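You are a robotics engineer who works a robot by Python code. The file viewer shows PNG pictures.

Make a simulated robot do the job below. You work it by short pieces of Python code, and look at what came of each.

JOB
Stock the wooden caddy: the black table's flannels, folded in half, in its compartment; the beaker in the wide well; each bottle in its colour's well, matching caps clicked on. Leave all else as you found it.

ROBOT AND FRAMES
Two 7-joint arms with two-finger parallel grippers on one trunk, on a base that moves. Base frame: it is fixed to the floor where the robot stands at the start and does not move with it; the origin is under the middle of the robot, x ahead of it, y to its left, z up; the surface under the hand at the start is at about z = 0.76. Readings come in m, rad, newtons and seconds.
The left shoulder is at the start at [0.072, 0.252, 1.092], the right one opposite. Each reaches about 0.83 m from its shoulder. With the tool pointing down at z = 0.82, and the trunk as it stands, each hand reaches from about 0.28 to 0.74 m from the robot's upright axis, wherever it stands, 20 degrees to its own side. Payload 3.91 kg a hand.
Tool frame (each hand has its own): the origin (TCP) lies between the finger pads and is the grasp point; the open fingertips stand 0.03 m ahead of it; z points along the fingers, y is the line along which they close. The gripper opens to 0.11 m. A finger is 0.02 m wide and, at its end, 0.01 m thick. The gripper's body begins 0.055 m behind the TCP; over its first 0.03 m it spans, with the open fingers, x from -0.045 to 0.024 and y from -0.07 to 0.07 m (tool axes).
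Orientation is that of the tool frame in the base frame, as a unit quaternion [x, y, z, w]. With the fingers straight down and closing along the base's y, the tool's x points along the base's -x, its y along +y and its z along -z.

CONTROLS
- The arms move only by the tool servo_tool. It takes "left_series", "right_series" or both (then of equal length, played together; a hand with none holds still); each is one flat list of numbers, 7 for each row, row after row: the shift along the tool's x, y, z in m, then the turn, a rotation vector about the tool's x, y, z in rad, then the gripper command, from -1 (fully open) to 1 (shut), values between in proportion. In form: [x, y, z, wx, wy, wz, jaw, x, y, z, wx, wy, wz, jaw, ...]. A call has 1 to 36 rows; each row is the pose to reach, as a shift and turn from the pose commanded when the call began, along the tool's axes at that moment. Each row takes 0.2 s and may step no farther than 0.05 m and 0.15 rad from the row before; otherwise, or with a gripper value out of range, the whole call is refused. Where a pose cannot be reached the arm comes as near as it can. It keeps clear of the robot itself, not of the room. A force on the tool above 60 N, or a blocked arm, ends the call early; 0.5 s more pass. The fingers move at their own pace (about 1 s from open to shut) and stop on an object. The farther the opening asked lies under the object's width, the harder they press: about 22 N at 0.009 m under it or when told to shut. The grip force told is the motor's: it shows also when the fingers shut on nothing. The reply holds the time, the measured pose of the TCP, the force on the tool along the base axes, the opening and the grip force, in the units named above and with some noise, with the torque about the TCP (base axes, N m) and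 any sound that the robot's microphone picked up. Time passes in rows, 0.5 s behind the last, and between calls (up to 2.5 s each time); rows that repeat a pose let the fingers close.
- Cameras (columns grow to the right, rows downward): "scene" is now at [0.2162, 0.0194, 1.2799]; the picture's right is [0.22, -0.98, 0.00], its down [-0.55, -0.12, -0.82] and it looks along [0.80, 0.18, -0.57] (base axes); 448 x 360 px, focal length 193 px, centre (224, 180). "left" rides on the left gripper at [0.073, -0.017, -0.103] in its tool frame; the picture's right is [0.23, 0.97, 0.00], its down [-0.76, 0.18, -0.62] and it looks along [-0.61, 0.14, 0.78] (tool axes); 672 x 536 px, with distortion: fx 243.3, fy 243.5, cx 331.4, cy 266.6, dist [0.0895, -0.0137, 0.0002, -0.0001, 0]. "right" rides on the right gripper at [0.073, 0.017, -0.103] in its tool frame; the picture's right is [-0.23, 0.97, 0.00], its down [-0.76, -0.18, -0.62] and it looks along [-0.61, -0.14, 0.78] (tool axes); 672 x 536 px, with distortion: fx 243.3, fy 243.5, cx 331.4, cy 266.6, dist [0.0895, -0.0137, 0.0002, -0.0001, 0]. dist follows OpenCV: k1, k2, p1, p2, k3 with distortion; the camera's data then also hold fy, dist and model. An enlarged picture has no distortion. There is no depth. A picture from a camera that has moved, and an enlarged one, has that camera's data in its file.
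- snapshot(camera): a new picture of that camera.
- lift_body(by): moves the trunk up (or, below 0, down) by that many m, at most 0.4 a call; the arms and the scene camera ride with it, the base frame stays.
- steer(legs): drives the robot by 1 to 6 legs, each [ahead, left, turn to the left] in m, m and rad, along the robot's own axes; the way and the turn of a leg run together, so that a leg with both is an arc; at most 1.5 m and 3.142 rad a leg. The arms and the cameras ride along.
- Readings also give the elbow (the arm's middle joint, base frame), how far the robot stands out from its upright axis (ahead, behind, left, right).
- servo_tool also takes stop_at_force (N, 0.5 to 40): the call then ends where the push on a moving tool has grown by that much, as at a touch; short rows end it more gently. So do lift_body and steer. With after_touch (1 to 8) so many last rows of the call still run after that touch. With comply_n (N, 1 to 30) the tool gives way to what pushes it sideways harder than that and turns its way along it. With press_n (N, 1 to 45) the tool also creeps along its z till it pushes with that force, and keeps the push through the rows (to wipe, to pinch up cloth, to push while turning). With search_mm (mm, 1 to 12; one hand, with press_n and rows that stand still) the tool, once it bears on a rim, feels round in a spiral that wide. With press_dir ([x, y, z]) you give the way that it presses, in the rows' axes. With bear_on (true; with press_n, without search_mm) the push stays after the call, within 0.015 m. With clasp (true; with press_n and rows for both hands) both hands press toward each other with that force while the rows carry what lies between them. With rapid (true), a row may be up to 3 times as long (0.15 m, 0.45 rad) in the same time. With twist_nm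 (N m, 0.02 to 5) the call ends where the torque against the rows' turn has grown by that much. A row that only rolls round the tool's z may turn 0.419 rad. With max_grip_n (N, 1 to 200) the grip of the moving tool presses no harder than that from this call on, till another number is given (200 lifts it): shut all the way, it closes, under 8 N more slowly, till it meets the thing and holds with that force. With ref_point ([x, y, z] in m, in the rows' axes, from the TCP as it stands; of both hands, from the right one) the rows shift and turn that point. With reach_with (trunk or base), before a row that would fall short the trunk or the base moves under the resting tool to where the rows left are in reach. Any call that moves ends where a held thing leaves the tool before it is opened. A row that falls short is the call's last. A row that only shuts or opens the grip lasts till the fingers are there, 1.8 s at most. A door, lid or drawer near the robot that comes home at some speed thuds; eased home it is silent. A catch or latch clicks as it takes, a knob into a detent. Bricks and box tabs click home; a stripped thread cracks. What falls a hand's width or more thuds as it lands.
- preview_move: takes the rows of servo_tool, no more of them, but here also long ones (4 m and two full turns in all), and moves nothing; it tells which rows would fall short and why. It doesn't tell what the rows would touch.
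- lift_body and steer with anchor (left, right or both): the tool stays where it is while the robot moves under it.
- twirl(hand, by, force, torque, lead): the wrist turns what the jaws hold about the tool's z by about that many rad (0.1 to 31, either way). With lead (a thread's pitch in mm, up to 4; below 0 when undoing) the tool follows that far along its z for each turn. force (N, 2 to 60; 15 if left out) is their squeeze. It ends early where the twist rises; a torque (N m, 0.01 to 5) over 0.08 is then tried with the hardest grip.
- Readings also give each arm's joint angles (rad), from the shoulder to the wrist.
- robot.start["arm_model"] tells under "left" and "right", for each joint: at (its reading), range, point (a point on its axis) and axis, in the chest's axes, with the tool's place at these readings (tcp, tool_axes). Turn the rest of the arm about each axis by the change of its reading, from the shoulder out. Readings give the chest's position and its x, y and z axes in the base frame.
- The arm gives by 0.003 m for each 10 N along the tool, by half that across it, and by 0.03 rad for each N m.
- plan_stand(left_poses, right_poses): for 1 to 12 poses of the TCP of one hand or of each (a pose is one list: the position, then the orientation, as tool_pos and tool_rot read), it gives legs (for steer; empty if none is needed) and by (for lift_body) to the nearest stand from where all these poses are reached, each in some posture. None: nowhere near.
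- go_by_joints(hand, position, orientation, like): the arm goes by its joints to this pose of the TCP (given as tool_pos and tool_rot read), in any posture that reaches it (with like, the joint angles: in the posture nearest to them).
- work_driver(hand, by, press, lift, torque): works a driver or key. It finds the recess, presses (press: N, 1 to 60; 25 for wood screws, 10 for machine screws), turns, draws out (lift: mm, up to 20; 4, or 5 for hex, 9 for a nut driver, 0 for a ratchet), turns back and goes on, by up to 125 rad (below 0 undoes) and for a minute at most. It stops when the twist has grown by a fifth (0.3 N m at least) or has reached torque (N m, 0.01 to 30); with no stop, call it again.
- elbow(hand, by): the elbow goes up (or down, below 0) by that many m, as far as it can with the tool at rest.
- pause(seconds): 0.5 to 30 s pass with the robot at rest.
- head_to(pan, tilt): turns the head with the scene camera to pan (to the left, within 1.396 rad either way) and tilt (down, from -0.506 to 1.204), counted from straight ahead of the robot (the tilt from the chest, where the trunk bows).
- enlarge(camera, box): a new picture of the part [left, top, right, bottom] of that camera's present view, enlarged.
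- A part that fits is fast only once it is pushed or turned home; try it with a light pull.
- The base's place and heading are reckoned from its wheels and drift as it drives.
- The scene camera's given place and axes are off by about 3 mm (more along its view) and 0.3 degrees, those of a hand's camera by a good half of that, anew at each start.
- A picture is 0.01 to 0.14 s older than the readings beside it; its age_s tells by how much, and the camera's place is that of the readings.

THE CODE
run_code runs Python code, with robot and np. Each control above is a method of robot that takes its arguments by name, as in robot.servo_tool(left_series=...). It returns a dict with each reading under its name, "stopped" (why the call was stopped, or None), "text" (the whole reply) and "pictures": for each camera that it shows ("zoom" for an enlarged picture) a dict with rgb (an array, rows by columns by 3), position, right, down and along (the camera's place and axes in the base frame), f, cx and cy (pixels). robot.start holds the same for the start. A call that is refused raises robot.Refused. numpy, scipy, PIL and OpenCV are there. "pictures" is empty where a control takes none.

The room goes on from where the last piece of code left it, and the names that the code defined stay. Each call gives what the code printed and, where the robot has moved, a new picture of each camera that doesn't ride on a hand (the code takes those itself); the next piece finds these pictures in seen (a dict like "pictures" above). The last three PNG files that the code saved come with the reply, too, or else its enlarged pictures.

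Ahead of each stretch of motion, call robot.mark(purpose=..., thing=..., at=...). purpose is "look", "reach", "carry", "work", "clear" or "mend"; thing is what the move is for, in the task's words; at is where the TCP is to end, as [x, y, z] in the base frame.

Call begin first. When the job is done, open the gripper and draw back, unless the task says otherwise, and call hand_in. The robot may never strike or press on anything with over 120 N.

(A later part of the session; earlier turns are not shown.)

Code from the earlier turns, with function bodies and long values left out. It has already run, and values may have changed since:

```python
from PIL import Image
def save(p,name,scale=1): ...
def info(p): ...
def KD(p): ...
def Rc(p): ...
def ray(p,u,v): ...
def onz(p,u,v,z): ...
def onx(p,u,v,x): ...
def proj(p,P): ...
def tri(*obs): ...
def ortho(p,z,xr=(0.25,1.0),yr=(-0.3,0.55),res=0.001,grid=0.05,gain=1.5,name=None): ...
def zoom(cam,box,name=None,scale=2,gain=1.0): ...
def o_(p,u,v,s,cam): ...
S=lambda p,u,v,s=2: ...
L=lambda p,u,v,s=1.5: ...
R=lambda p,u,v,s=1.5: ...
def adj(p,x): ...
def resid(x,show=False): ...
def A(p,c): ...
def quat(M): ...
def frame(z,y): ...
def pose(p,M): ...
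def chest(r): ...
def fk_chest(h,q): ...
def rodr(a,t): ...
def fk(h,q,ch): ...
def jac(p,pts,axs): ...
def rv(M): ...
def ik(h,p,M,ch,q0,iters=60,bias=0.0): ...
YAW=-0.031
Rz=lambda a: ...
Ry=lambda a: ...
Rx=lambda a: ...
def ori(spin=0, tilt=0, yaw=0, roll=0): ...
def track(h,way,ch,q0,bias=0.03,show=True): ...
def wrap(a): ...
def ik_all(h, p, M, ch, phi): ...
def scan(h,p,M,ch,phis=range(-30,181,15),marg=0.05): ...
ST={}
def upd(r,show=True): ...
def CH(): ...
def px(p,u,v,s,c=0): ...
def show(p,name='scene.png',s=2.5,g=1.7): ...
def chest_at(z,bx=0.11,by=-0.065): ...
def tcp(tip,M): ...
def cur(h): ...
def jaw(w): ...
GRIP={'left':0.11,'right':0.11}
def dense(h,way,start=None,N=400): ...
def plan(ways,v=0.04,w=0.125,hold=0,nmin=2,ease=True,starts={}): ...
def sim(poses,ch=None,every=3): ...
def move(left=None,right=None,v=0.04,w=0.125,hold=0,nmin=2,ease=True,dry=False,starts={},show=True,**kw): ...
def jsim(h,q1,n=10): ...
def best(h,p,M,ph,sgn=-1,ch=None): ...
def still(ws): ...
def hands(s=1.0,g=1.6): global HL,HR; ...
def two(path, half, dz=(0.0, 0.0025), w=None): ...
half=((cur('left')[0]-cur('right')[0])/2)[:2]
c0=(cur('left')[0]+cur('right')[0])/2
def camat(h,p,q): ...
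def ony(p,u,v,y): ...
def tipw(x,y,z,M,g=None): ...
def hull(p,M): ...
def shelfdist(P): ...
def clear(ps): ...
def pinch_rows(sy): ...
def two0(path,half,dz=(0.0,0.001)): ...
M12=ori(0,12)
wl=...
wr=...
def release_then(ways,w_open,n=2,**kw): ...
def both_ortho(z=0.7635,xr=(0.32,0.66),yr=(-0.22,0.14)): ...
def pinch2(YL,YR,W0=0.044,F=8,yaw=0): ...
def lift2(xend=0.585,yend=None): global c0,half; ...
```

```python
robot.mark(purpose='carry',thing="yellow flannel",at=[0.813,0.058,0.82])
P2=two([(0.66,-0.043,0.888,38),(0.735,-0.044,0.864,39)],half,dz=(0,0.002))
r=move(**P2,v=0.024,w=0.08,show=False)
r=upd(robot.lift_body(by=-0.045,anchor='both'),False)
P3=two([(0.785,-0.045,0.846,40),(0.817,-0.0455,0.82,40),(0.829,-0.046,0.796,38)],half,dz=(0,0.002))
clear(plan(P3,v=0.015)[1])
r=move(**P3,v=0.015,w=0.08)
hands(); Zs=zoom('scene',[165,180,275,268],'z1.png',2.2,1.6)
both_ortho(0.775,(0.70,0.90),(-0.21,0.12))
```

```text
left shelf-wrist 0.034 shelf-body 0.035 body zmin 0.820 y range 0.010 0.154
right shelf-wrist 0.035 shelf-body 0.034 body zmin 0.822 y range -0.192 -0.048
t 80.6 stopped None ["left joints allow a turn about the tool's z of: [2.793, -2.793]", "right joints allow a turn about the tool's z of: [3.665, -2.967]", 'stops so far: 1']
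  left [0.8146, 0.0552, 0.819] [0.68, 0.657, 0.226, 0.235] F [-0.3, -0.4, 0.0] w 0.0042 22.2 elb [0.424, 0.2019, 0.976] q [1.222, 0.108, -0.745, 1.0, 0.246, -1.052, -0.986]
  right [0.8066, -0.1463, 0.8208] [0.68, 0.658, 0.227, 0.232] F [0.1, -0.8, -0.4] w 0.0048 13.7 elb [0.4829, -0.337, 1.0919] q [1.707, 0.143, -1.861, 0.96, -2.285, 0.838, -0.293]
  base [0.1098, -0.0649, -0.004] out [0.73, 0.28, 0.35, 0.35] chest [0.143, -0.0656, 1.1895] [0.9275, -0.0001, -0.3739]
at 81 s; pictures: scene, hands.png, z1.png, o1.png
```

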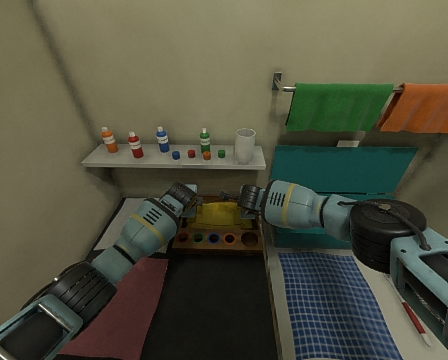

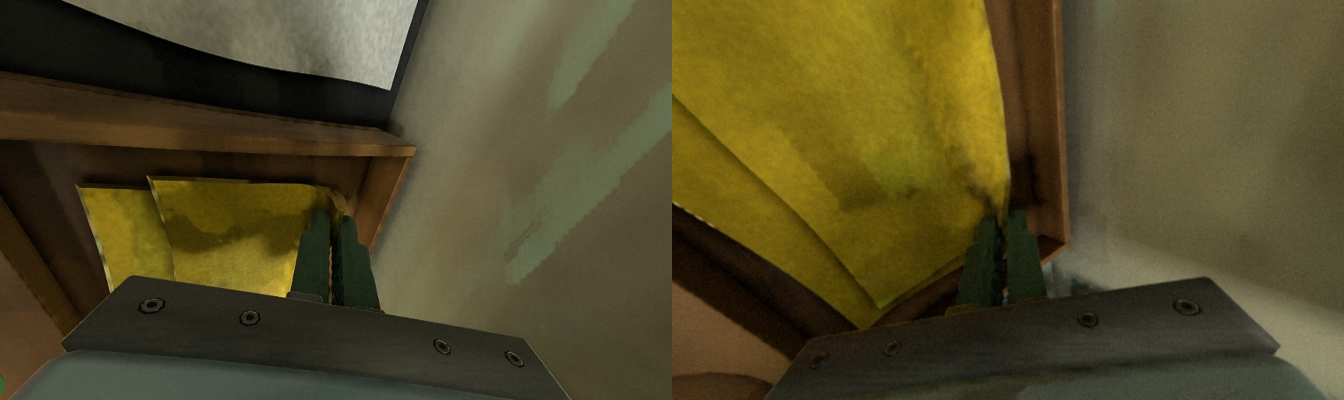

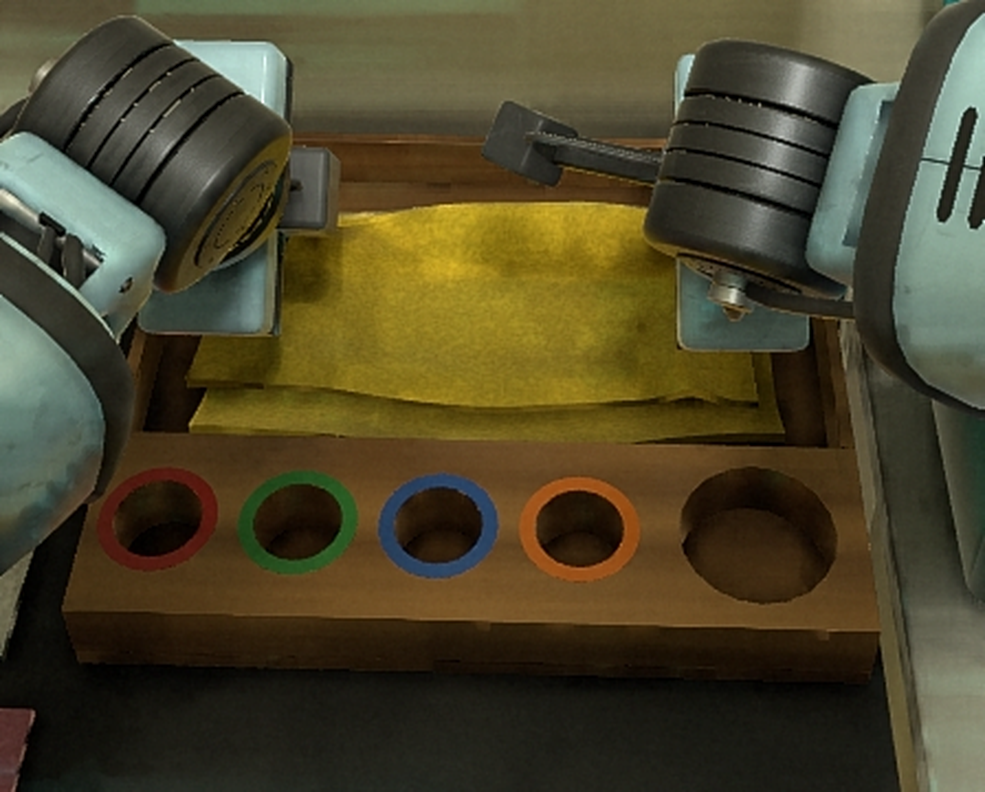

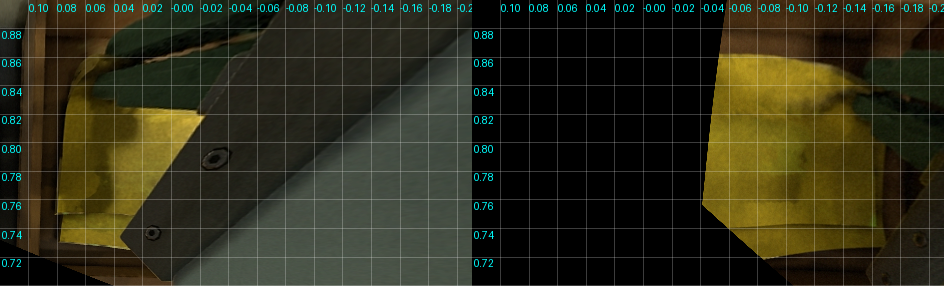

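```python
print('before: left',onz(HL,77,187,0.771),onz(HL,149,178,0.775),'right',onz(HR,862-672,331,0.771),onz(HR,879-672,309,0.775))
robot.mark(purpose='work',thing="yellow flannel",at=[0.80,0.056,0.808])
r=move(**two([(0.836,-0.046,0.787,38)],half,dz=(0,0.002)),v=0.006,nmin=2,show=False)
M=ori(-90,38); d=M.T@(Rz(YAW)@np.array([-1.,0,0]))
rows=still([0]*3)+[float(x) for s in (0.005,0.011,0.016,0.018) for x in (*(d*s),0,0,0,1)]
r=upd(robot.servo_tool(left_series=rows,right_series=rows,press_n=2,press_dir=[float(x) for x in M.T@np.array([0,0,-1.])]))
hands(); Zs=zoom('scene',[165,180,275,268],'z1.png',2.2,1.6)
both_ortho(0.775,(0.70,0.90),(-0.21,0.12))
```

```text
before: left [0.7306 0.0767 0.771 ] [0.7508 0.081  0.775 ] right [ 0.7268 -0.1719  0.771 ] [ 0.7415 -0.1626  0.775 ]
t 83.6 stopped None ["left joints allow a turn about the tool's z of: [2.967, -2.618]", "right joints allow a turn about the tool's z of: [3.665, -2.967]", 'stops so far: 1']
  left [0.8028, 0.0554, 0.8095] [0.677, 0.66, 0.228, 0.235] F [-0.1, -0.2, 2.4] w 0.0042 22.1 elb [0.4149, 0.2071, 0.9651] q [1.182, 0.124, -0.75, 1.049, 0.222, -1.061, -0.956]
  right [0.7953, -0.1463, 0.81] [0.68, 0.657, 0.228, 0.233] F [1.1, -0.9, 2.7] w 0.0048 14.2 elb [0.4812, -0.3419, 1.0871] q [1.691, 0.161, -1.871, 1.007, -2.335, 0.846, -0.234]
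  base [0.1098, -0.0649, -0.004] out [0.72, 0.28, 0.35, 0.36] chest [0.1425, -0.0656, 1.1895] [0.9277, -0.0001, -0.3734]
at 84 s; pictures: scene, hands.png, z1.png, o1.png
```

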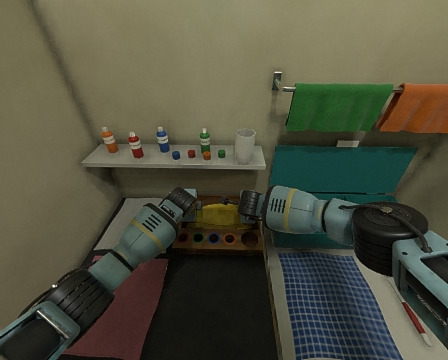

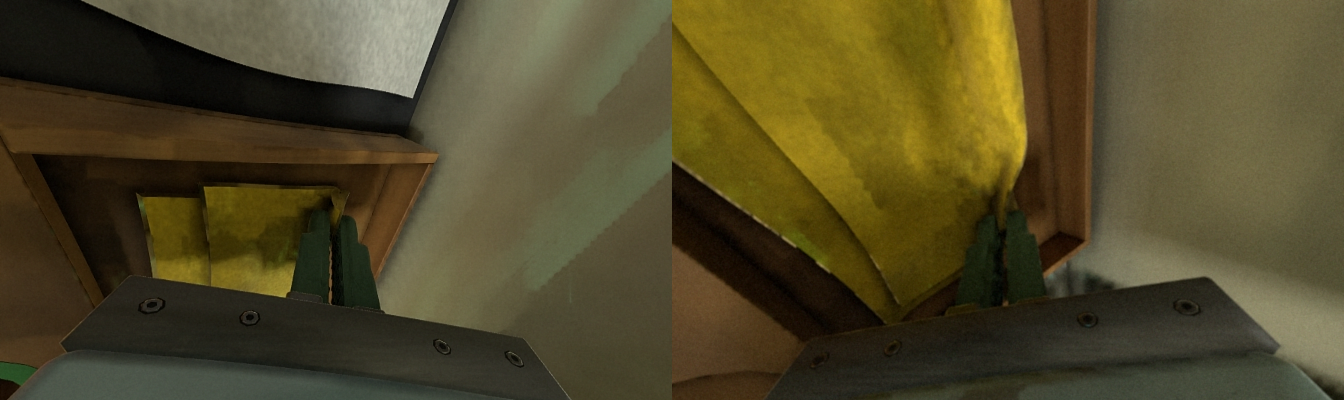

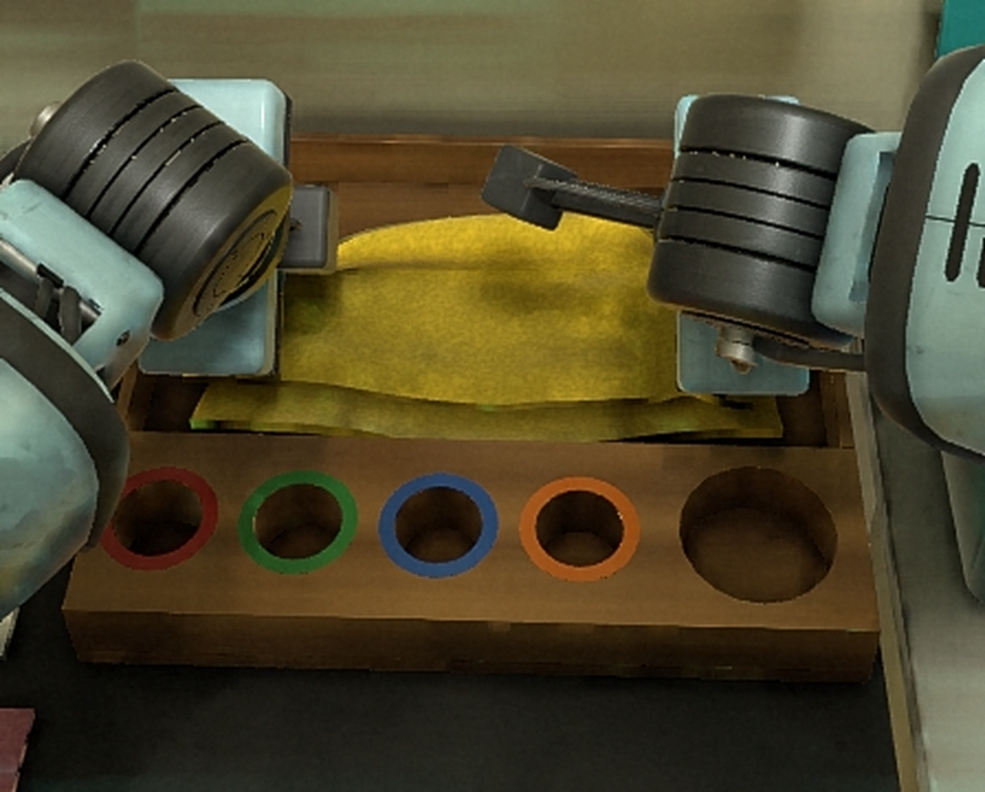

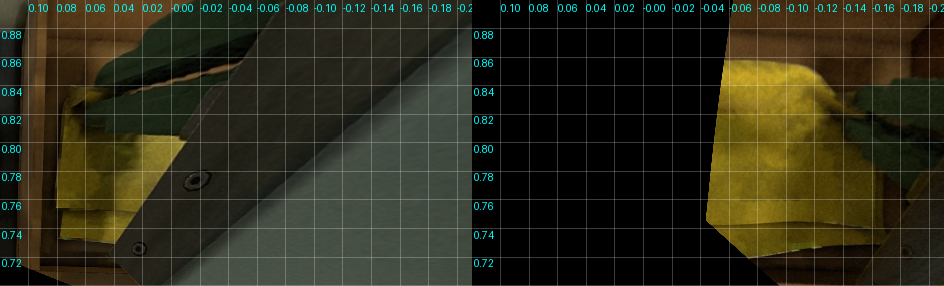

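```python
robot.mark(purpose='clear',thing="yellow flannel",at=[0.76,0.06,0.88])
r=move(**two([(0.826,-0.046,0.789,38),(0.838,-0.046,0.793,38)],half,dz=(0,0.002)),v=0.008,nmin=3,show=False)
P4=two([(0.836,-0.046,0.796,38,0.02),(0.822,-0.046,0.814,38,0.026),(0.77,-0.046,0.862,36,0.03)],half,dz=(0,0.002))
r=release_then(P4,0.018,n=2,v=0.018,w=0.08)
hands(); Zs=zoom('scene',[165,180,275,268],'z1.png',2.2,1.6)
both_ortho(0.775,(0.70,0.90),(-0.21,0.12))
```

```text
t 92.1 stopped None ["left joints allow a turn about the tool's z of: [3.142, -2.269]", "right joints allow a turn about the tool's z of: [3.665, -3.142]", 'stops so far: 1']
  left [0.7561, 0.0559, 0.8849] [0.681, 0.663, 0.219, 0.222] F [0.1, -0.3, -0.2] w 0.0288 0.1 elb [0.406, 0.2392, 0.9601] q [1.148, 0.216, -0.724, 1.449, 0.262, -1.401, -0.922]
  right [0.7485, -0.1476, 0.8885] [0.682, 0.663, 0.215, 0.222] F [0.1, -0.8, -0.4] w 0.0281 0.1 elb [0.4829, -0.3951, 1.1371] q [1.84, 0.319, -1.831, 1.419, -2.293, 1.077, -0.154]
  base [0.1098, -0.0649, -0.004] out [0.68, 0.28, 0.38, 0.4] chest [0.143, -0.0655, 1.1894] [0.9275, -0.0001, -0.3739]
at 92 s; pictures: scene, hands.png, z1.png, o1.png
```

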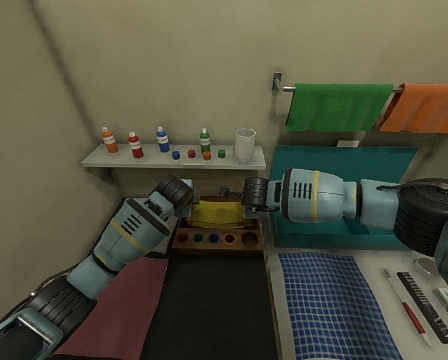

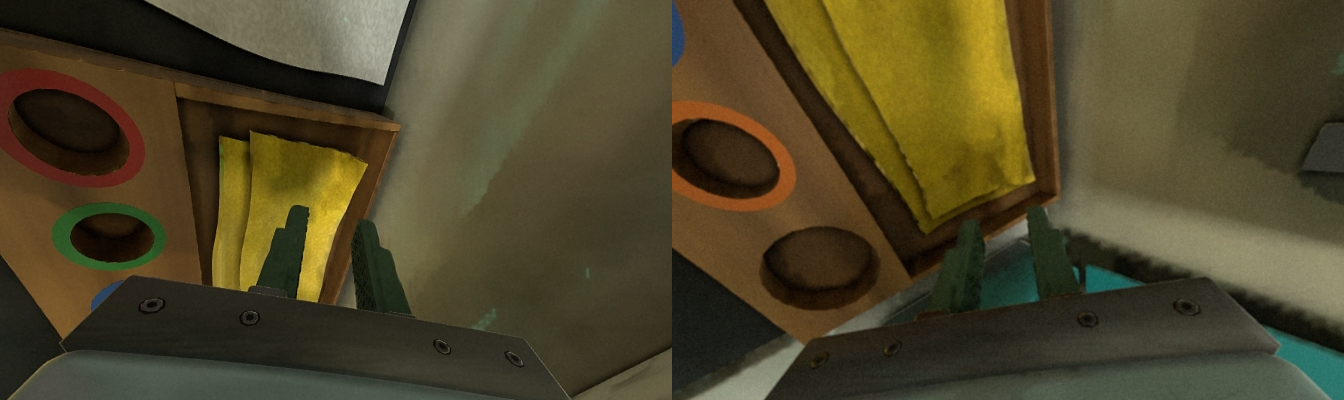

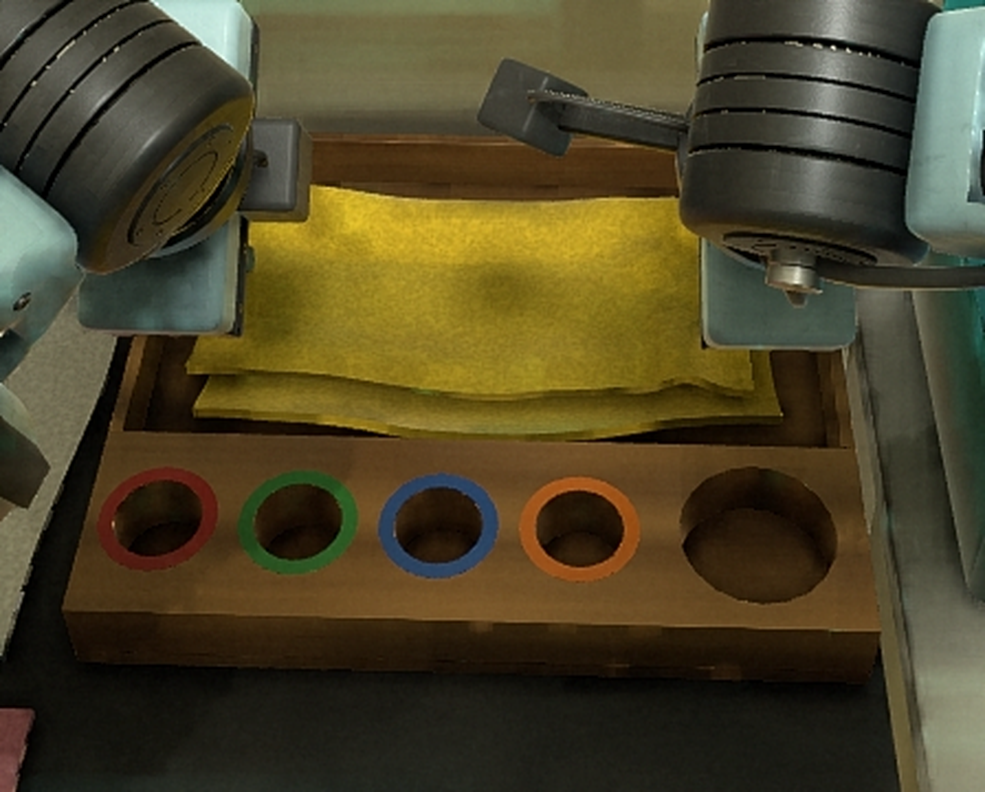

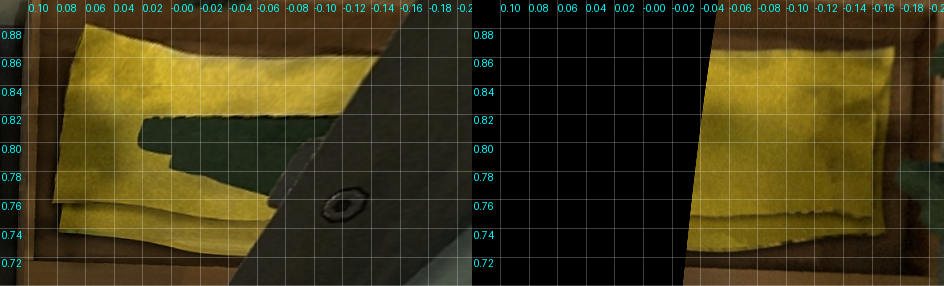

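```python
robot.mark(purpose='reach',thing="pink flannel",at=[0.489,0.152,0.793])
r=move(left=[tipw(0.66,0.09,0.85,ori(-90,27),0.06)],right=[tipw(0.66,-0.21,0.875,ori(-90,27),0.044)],v=0.035,show=False)
r=upd(robot.lift_body(by=0.06))
wl=[tipw(0.55,0.135,0.835,ori(-90,12),0.10),tipw(0.489,0.152,0.785,ori(-90),0.10)]
wr=[tipw(0.56,-0.29,0.90,ori(-90,12)),tipw(0.49,-0.32,0.86,ori(-90,0))]
move(left=wl,right=wr,v=0.035,dry=True)
for ph in (15,20,25,30,35,40): print(ph,best('left',[0.489,0.152,0.793],ori(-90),ph))
```

```text
t 95.2 stopped None ['stops so far: 1']
  left [0.6462, 0.0895, 0.9349] [0.7, 0.676, 0.161, 0.164] F [0.4, -0.8, 0.7] w 0.0609 0.1 elb [0.347, 0.2989, 1.0239] q [0.899, 0.408, -0.801, 1.7, 0.471, -1.576, -0.82]
  right [0.6466, -0.2093, 0.9593] [0.699, 0.677, 0.161, 0.166] F [0.3, -0.9, 0.0] w 0.0441 0.1 elb [0.4089, -0.4732, 1.164] q [1.463, 0.574, -1.536, 1.714, -2.276, 1.318, -0.316]
  base [0.1098, -0.0649, -0.004] out [0.59, 0.28, 0.44, 0.47] chest [0.1064, -0.0659, 1.2516] [0.983, -0.0001, -0.1835]
sim left rows 8 err 0.000 q [ 0.59  0.6  -0.78  1.83  0.71 -1.68 -0.81] elbow end [0.2584 0.3569 0.993 ] ymax 0.357 zmin 0.993
sim right rows 8 err 0.000 q [ 1.33  0.94 -1.58  1.98 -1.95  1.35 -0.46] elbow end [ 0.3261 -0.5698  1.1578] ymax -0.485 zmin 1.158
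every row is in reach
15 (array([ 0.3175,  0.183 , -0.2707,  1.7768,  0.2197, -1.8516, -1.2901]), array([0.1983, 0.2388, 0.926 ]), np.float64(0.1555046718502675))
20 (array([ 0.3374,  0.2453, -0.3329,  1.7768,  0.2906, -1.8339, -1.2197]), array([0.2036, 0.2574, 0.9308]), np.float64(0.17319686830667336))
25 (array([ 0.3616,  0.3062, -0.3975,  1.7768,  0.3597, -1.8115, -1.1511]), array([0.2098, 0.2754, 0.937 ]), np.float64(0.19559176089610464))
30 (array([ 0.3904,  0.3655, -0.465 ,  1.7768,  0.4267, -1.7847, -1.0847]), array([0.2169, 0.2925, 0.9445]), np.float64(0.2224517371442274))
35 (array([ 0.4243,  0.4227, -0.536 ,  1.7768,  0.4914, -1.7536, -1.0206]), array([0.2247, 0.3087, 0.9532]), np.float64(0.2535118308867794))
40 (array([ 0.4636,  0.4775, -0.6111,  1.7768,  0.5535, -1.7186, -0.959 ]), array([0.2333, 0.3238, 0.963 ]), np.float64(0.2884903193681283))
at 95 s; pictures: scene
```

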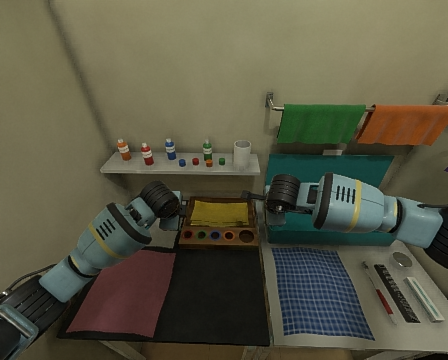

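```python
print([ (ph,np.round(best('left',*cur('left'),ph)[1],3)) for ph in (10,20,30)])
r=upd(robot.elbow(hand='left',by=-0.065))
ps=plan(dict(left=wl,right=wr),v=0.035)[1]; sim(ps)
q=np.array(ST['left_joint angles']); ym=0
for p,M,_ in ps['left']: q,e,pts=ik('left',p,M,CH(),q); ym=max(ym,pts[3,1])
if ym<0.31:
    r=move(left=wl,right=wr,v=0.035)
    hands(); both_ortho(0.7635,(0.32,0.66),(0.0,0.36))
```

```text
[(10, array([0.303, 0.187, 0.965])), (20, array([0.314, 0.222, 0.974])), (30, array([0.326, 0.255, 0.99 ]))]
t 96.7 stopped None ['stops so far: 1']
  left [0.646, 0.0905, 0.9373] [0.7, 0.676, 0.161, 0.165] F [0.1, -0.7, 0.5] w 0.0609 0.1 elb [0.3021, 0.1809, 0.9639] q [0.654, 0.009, -0.29, 1.703, 0.023, -1.703, -1.309]
  right [0.6464, -0.2087, 0.9617] [0.698, 0.677, 0.163, 0.166] F [0.0, -0.6, -0.1] w 0.0441 0.1 elb [0.4089, -0.4729, 1.165] q [1.466, 0.574, -1.536, 1.717, -2.276, 1.321, -0.314]
  base [0.1098, -0.0649, -0.004] out [0.59, 0.28, 0.31, 0.47] chest [0.106, -0.0655, 1.2517] [0.9832, -0.0001, -0.1828]
sim left rows 8 err 0.000 q [ 0.32  0.12 -0.2   1.83  0.15 -1.93 -1.36] elbow end [0.1989 0.2191 0.9236] ymax 0.219 zmin 0.924
sim right rows 8 err 0.000 q [ 1.33  0.94 -1.59  1.98 -1.95  1.35 -0.46] elbow end [ 0.3258 -0.5694  1.1582] ymax -0.485 zmin 1.158
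t 98.8 stopped None ["left joints allow a turn about the tool's z of: [2.269, -0.698]", "right joints allow a turn about the tool's z of: [3.491, -2.618]", 'stops so far: 1']
  left [0.4896, 0.1514, 0.8149] [0.719, 0.695, 0.001, 0.003] F [0.1, 0.0, 0.2] w 0.0993 0.1 elb [0.1991, 0.2212, 0.924] q [0.318, 0.122, -0.209, 1.829, 0.157, -1.927, -1.356]
  right [0.4893, -0.3202, 0.8907] [0.719, 0.695, -0.002, 0.0] F [0.3, -0.1, 0.7] w 0.0441 0.0 elb [0.3251, -0.5692, 1.1559] q [1.321, 0.942, -1.567, 1.983, -1.946, 1.365, -0.459]
  base [0.1098, -0.0649, -0.004] out [0.45, 0.28, 0.34, 0.57] chest [0.1059, -0.0658, 1.2518] [0.9832, -0.0001, -0.1823]
at 99 s; pictures: scene, hands.png, o1.png
```

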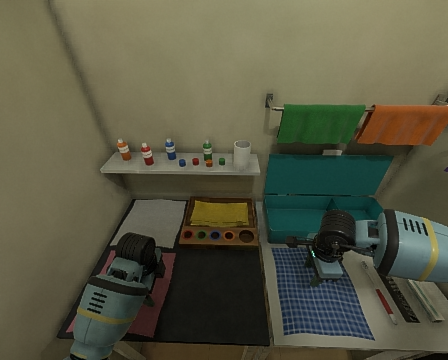

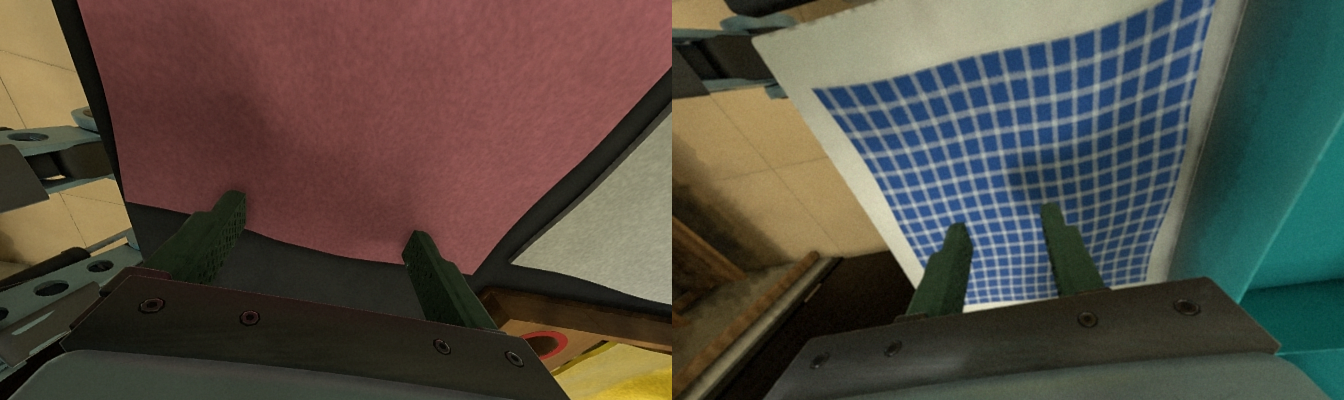

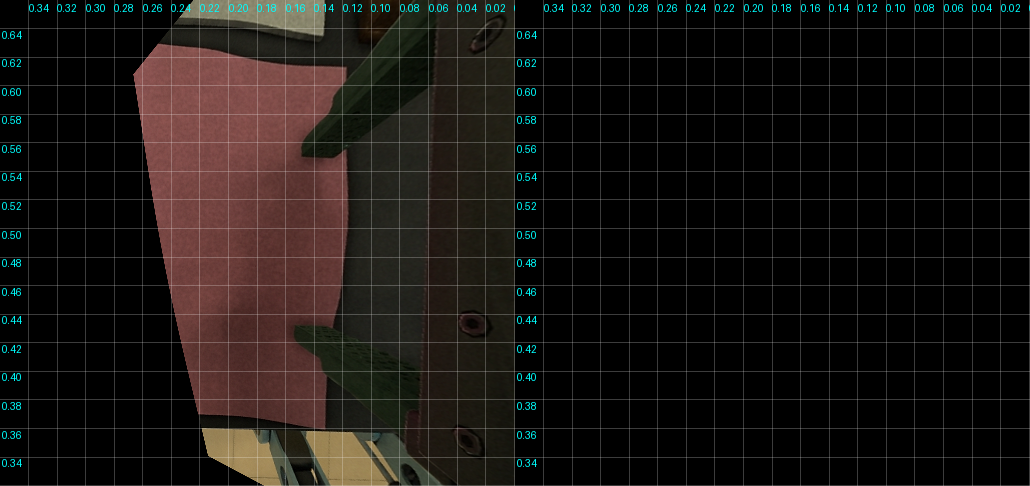

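```python
robot.mark(purpose='work',thing="pink flannel",at=[0.478,-0.138,0.793])
r=move(left=[([0.489,0.151,0.7965],ori(-90))],v=0.01,nmin=3,show=False)
def slide(h,d,F=4,v=0.025,pre=3,rot=0):
    p,M=cur(h); d=np.array([d[0],d[1],0.]); n=int(np.ceil(np.linalg.norm(d)/v))+2
    st=np.ones(n); st[0]=0.35; st[1]=0.7; st[-1]=0.3; st[-2]=0.7; s=np.cumsum(st)/st.sum()
    j=jaw(GRIP[h]); rows=[0,0,0,0,0,0,j]*pre+[float(x) for k in s for x in (*(M.T@d*k),*(M.T@np.array([0,0,rot*k])),j)]
    return upd(robot.servo_tool(**{h+'_series':rows},press_n=F,press_dir=[float(x) for x in M.T@np.array([0,0,-1.])]))
r=slide('left',[-0.011,-0.289])
hands(); Zs=zoom('scene',[130,232,290,360],'z1.png',2.2,1.6)
```

```text
t 103.3 stopped stopped in row 15 (left hand): the arm was blocked (arm near the robot's body); the commanded pose is now the measured one ["left joints allow a turn about the tool's z of: [2.793, 0.0]", 'stops so far: 2', "stopped in row 15 (left hand): the arm was blocked (arm near the robot's body); the commanded pose is now the measured one"]
  left [0.4803, -0.0673, 0.7937] [0.716, 0.698, 0.002, -0.002] F [0.8, -2.1, 2.0] w 0.0993 0.0 elb [0.2412, 0.1219, 0.9422] q [0.469, -0.14, -0.653, 1.491, 0.065, -1.806, -0.92]
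  right [0.4897, -0.3197, 0.8909] [0.719, 0.695, -0.002, 0.0] F [0.4, 0.1, 0.4] w 0.0441 0.1 elb [0.3249, -0.5689, 1.1561] q [1.318, 0.941, -1.569, 1.979, -1.948, 1.361, -0.459]
  base [0.1098, -0.0649, -0.004] out [0.44, 0.28, 0.31, 0.57] chest [0.1051, -0.0654, 1.2522] [0.9838, -0.0003, -0.1791]
at 103 s; pictures: scene, hands.png, z1.png
```

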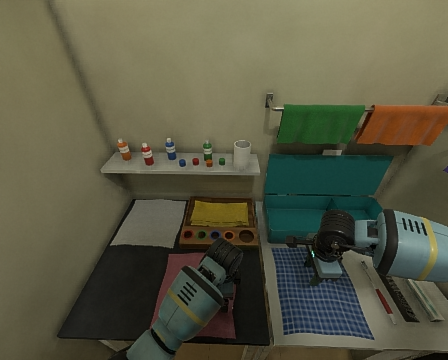

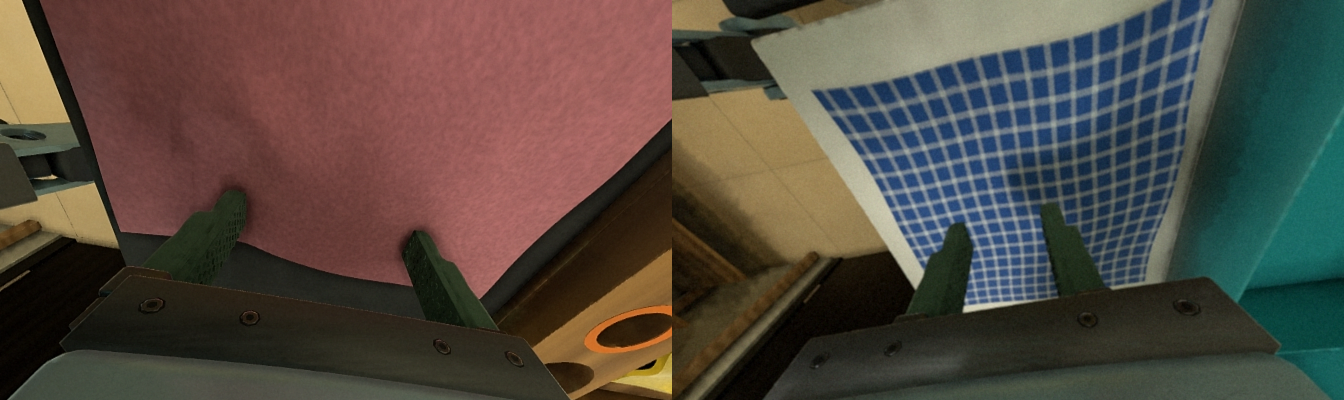

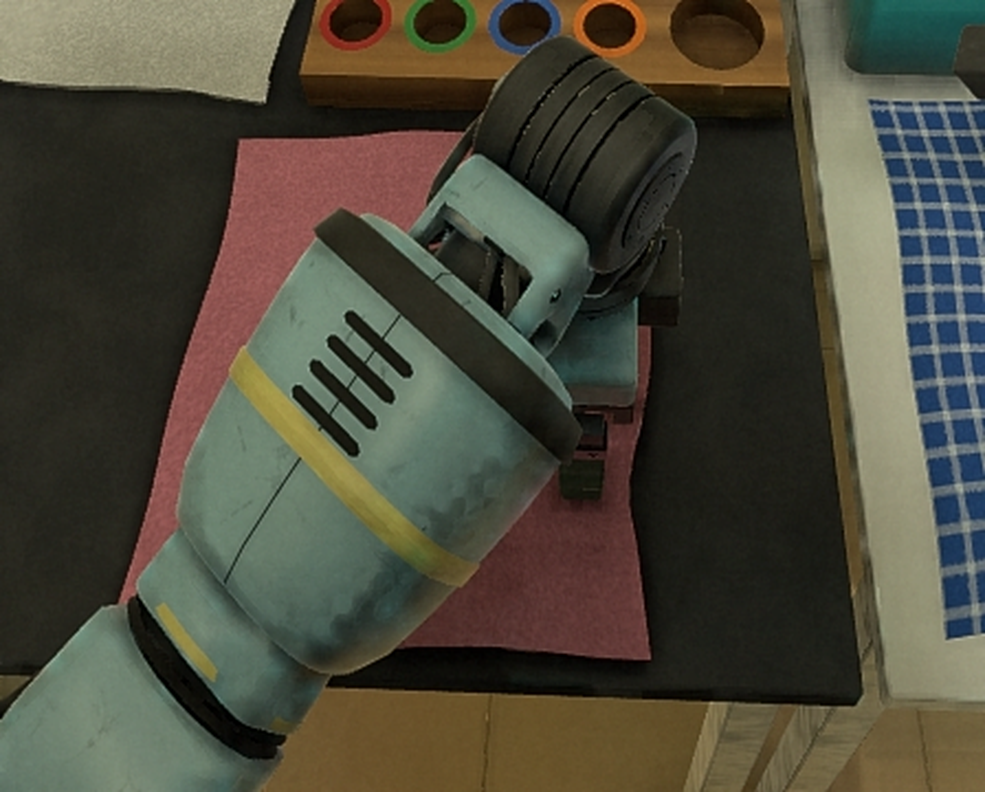

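```python
robot.mark(purpose='reach',thing="pink flannel",at=[0.487,0.138,0.792])
Mv=ori(-90)
wl=[([0.481,-0.062,0.812],Mv,0.10),([0.484,0.04,0.825],Mv,0.07),([0.488,0.138,0.816],Mv,0.044)]
wr=[([0.489,-0.31,0.888],Mv),([0.483,-0.20,0.86],Mv),([0.479,-0.073,0.822],Mv,0.044)]
move(left=wl,right=wr,v=0.035,dry=True)
r=move(left=wl,right=wr,v=0.035)
hands(); both_ortho(0.7635,(0.32,0.66),(-0.16,0.2)); Zs=zoom('scene',[120,232,280,360],'z1.png',2.2,1.6)
```

```text
sim left rows 10 err 0.000 q [ 0.36  0.24 -0.36  1.83  0.3  -1.9  -1.17] elbow end [0.2116 0.2544 0.9331] ymax 0.254 zmin 0.931
sim right rows 10 err 0.000 q [ 1.21  0.24 -1.63  1.59 -2.11  1.41 -0.12] elbow end [ 0.4073 -0.3661  1.0772] ymax -0.366 zmin 1.077
every row is in reach
t 105.7 stopped None ["left joints allow a turn about the tool's z of: [2.443, -1.222]", "right joints allow a turn about the tool's z of: [3.665, -2.967]", 'stops so far: 2']
  left [0.4877, 0.1386, 0.8154] [0.719, 0.695, -0.001, 0.0] F [0.0, -0.4, 0.1] w 0.0451 0.0 elb [0.2119, 0.2558, 0.9331] q [0.363, 0.241, -0.365, 1.826, 0.305, -1.901, -1.173]
  right [0.4786, -0.0723, 0.8218] [0.719, 0.695, 0.001, 0.0] F [0.3, 0.0, 0.5] w 0.0441 0.0 elb [0.4071, -0.366, 1.0761] q [1.21, 0.236, -1.63, 1.593, -2.11, 1.408, -0.119]
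  base [0.1098, -0.0649, -0.004] out [0.44, 0.28, 0.39, 0.36] chest [0.1055, -0.0655, 1.2519] [0.9835, -0.0002, -0.1808]
at 106 s; pictures: scene, hands.png, o1.png, z1.png
```

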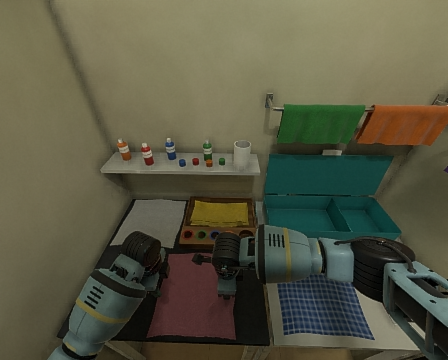

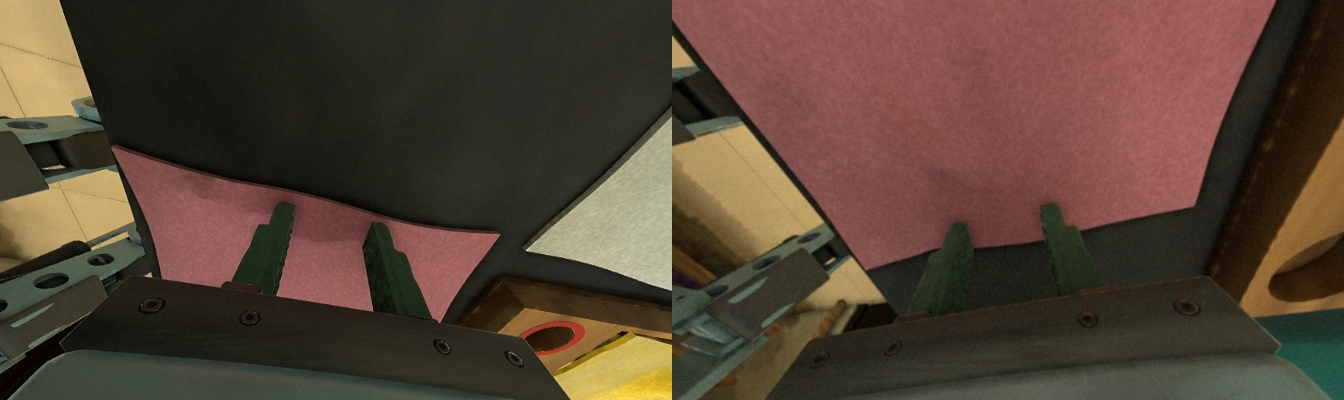

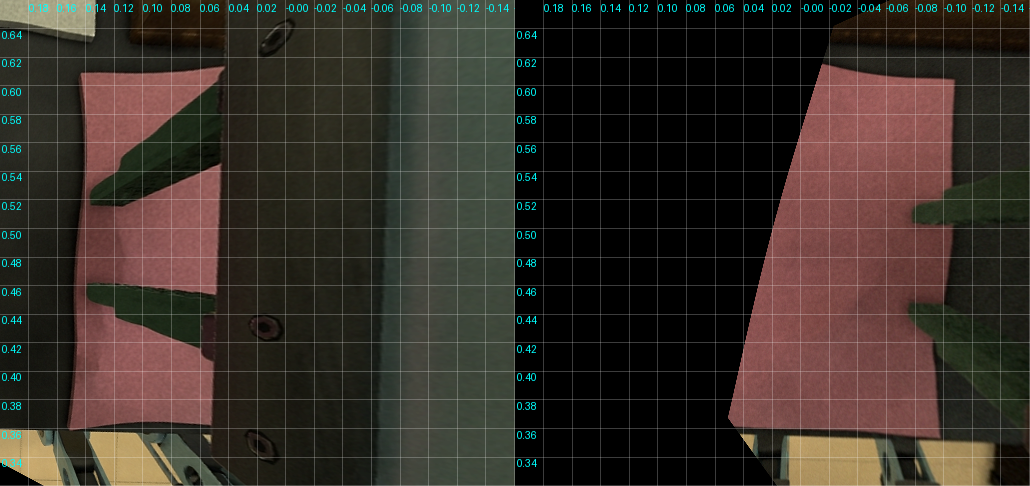

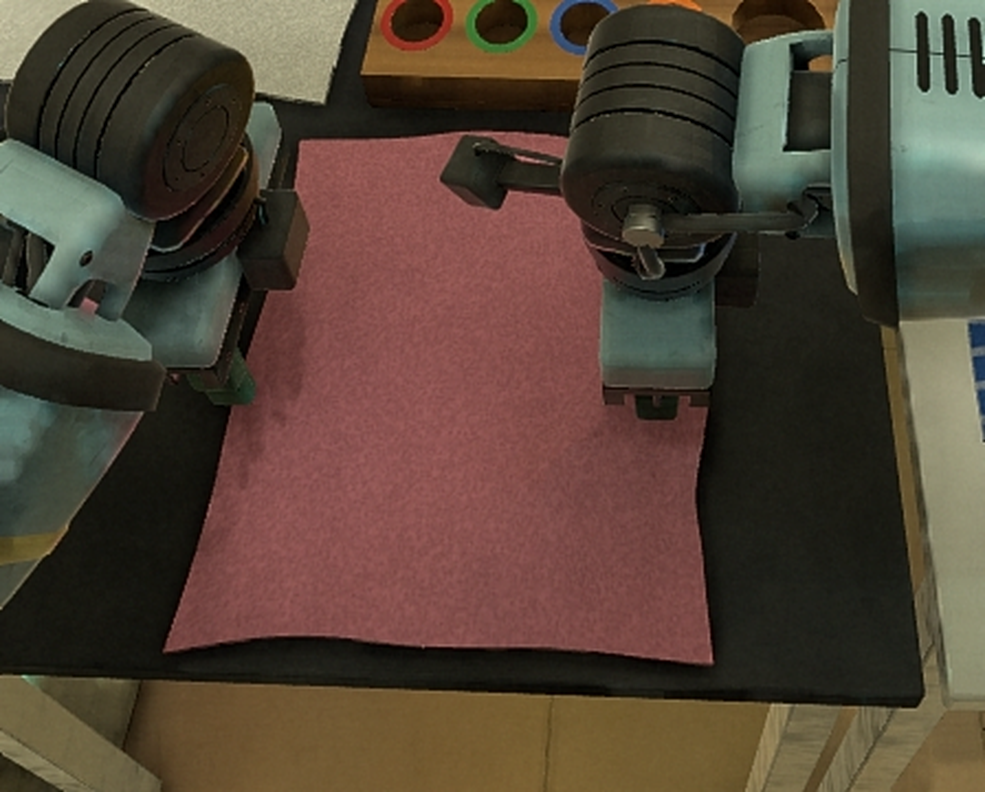

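```python
robot.mark(purpose='work',thing="pink flannel",at=[0.4828,0.123,0.792])
def pinch2(YL,YR,W0=0.044,F=8,yaw=0):
    M=ori(-90,0,yaw)
    move(left=[([*YL,0.805],M,W0),([*YL,0.7965],M,W0)],right=[([*YR,0.808],M,W0),([*YR,0.7985],M,W0)],v=0.014,w=0.06,nmin=4,show=False)
    rows=still([W0]*4+[0]*4)
    r=upd(robot.servo_tool(left_series=rows,right_series=rows,press_n=F)); GRIP['left']=GRIP['right']=0
    return r
r=pinch2([0.4826,0.123],[0.4772,-0.083])
hands(); both_ortho(0.7635,(0.32,0.66),(-0.16,0.2))
half=((cur('left')[0]-cur('right')[0])/2)[:2]; c0=(cur('left')[0]+cur('right')[0])/2
P1=two([(c0[0]+0.002,c0[1],0.795,10),(c0[0]+0.022,c0[1]-0.003,0.85,25),(0.55,c0[1]-0.022,0.888,34),(0.59,-0.036,0.893,37)],half)
move(**P1,v=0.022,w=0.08,dry=True);
```

```text
t 109.7 stopped None ["left joints allow a turn about the tool's z of: [2.443, -1.222]", "right joints allow a turn about the tool's z of: [3.665, -2.967]", 'stops so far: 2']
  left [0.4837, 0.1228, 0.7928] [0.716, 0.698, 0.003, 0.003] F [1.3, 0.1, 9.9] w 0.005 22.7 elb [0.2052, 0.2471, 0.9298] q [0.344, 0.22, -0.401, 1.78, 0.271, -1.829, -1.148]
  right [0.4776, -0.0834, 0.795] [0.716, 0.698, 0.0, -0.002] F [-0.1, 0.4, 6.8] w 0.005 15.0 elb [0.4001, -0.371, 1.0662] q [1.175, 0.251, -1.653, 1.552, -2.135, 1.353, -0.157]
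  base [0.1098, -0.0649, -0.004] out [0.43, 0.28, 0.38, 0.37] chest [0.1049, -0.0656, 1.2519] [0.9836, -0.0001, -0.1801]
sim left rows 13 err 0.000 q [ 0.43  0.17 -0.51  2.   -0.03 -1.56 -1.06] elbow end [0.2319 0.2291 0.9347] ymax 0.271 zmin 0.928
sim right rows 13 err 0.000 q [ 1.39  0.45 -1.73  1.92 -2.64  1.43  0.1 ] elbow end [ 0.4161 -0.4346  1.1346] ymax -0.374 zmin 1.069
every row is in reach
at 110 s; pictures: scene, hands.png, o1.png
```

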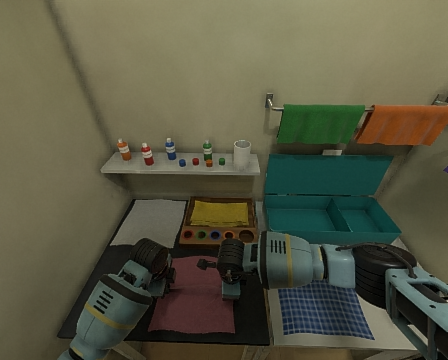

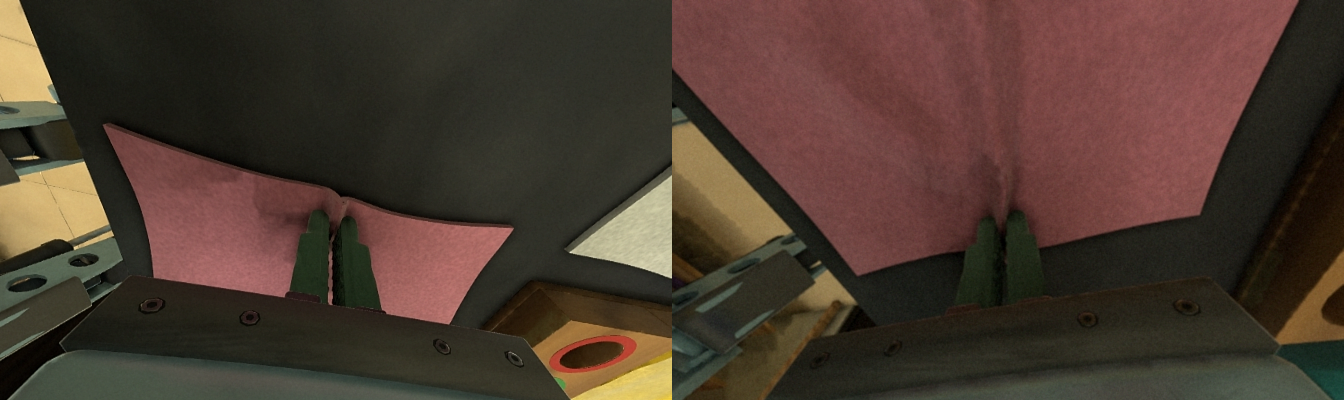

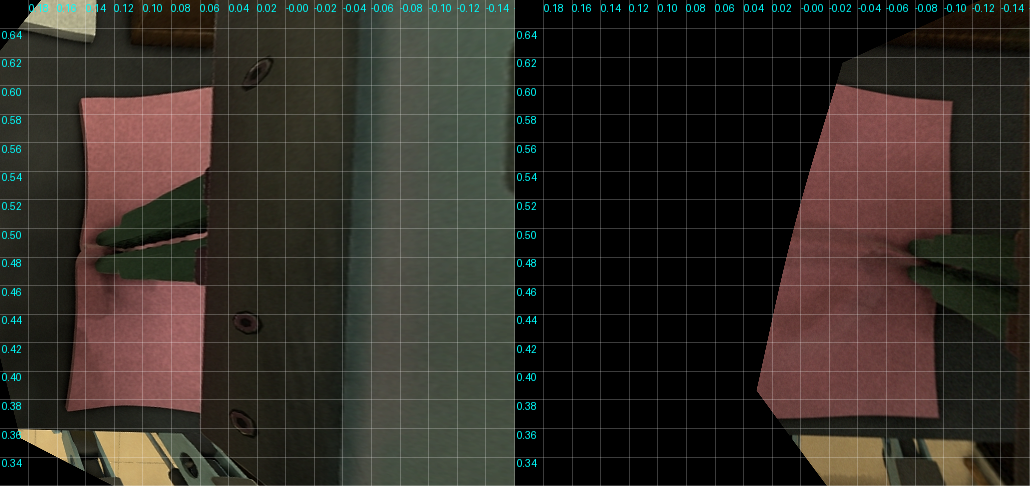

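```python
robot.mark(purpose='carry',thing="pink flannel",at=[0.82,0.058,0.826])
P1=two([(c0[0]+0.002,c0[1],0.795,10),(c0[0]+0.02,c0[1],0.85,25),(0.535,c0[1]-0.006,0.89,33),(0.57,-0.034,0.896,36),(0.62,-0.043,0.892,38),(0.68,-0.0435,0.882,38),(0.735,-0.044,0.864,39)],half,dz=(0,0.002))
out,ps=plan(P1,v=0.022,w=0.08); sim(ps)
r=move(**P1,v=0.022,w=0.08)
r=upd(robot.lift_body(by=-0.06,anchor='both'),False)
hands(); Zs=zoom('scene',[165,180,275,268],'z1.png',2.2,1.6)
```

```text
sim left rows 20 err 0.000 q [ 0.74  0.06 -0.48  1.36  0.02 -1.22 -1.12] elbow end [0.3251 0.1938 0.9811] ymax 0.274 zmin 0.928
sim right rows 20 err 0.000 q [ 1.41  0.3  -1.7   1.32 -2.55  1.06 -0.17] elbow end [ 0.431  -0.3865  1.1344] ymax -0.374 zmin 1.069
t 114.2 stopped None ["left joints allow a turn about the tool's z of: [3.316, -1.222]", "right joints allow a turn about the tool's z of: [3.491, -3.316]", 'stops so far: 2']
  left [0.7196, 0.0584, 0.8819] [0.678, 0.657, 0.23, 0.237] F [0.1, -0.4, 0.6] w 0.0044 22.1 elb [0.3262, 0.1931, 0.9819] q [0.747, 0.061, -0.489, 1.342, 0.023, -1.213, -1.112]
  right [0.7121, -0.1468, 0.8868] [0.677, 0.656, 0.232, 0.241] F [0.3, -1.0, -0.4] w 0.0048 14.1 elb [0.4289, -0.3869, 1.13] q [1.389, 0.297, -1.682, 1.314, -2.567, 1.061, -0.173]
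  base [0.1098, -0.0649, -0.004] out [0.64, 0.28, 0.33, 0.39] chest [0.1051, -0.0656, 1.2523] [0.9839, -0.0001, -0.1789]
at 116 s; pictures: scene, hands.png, z1.png
```

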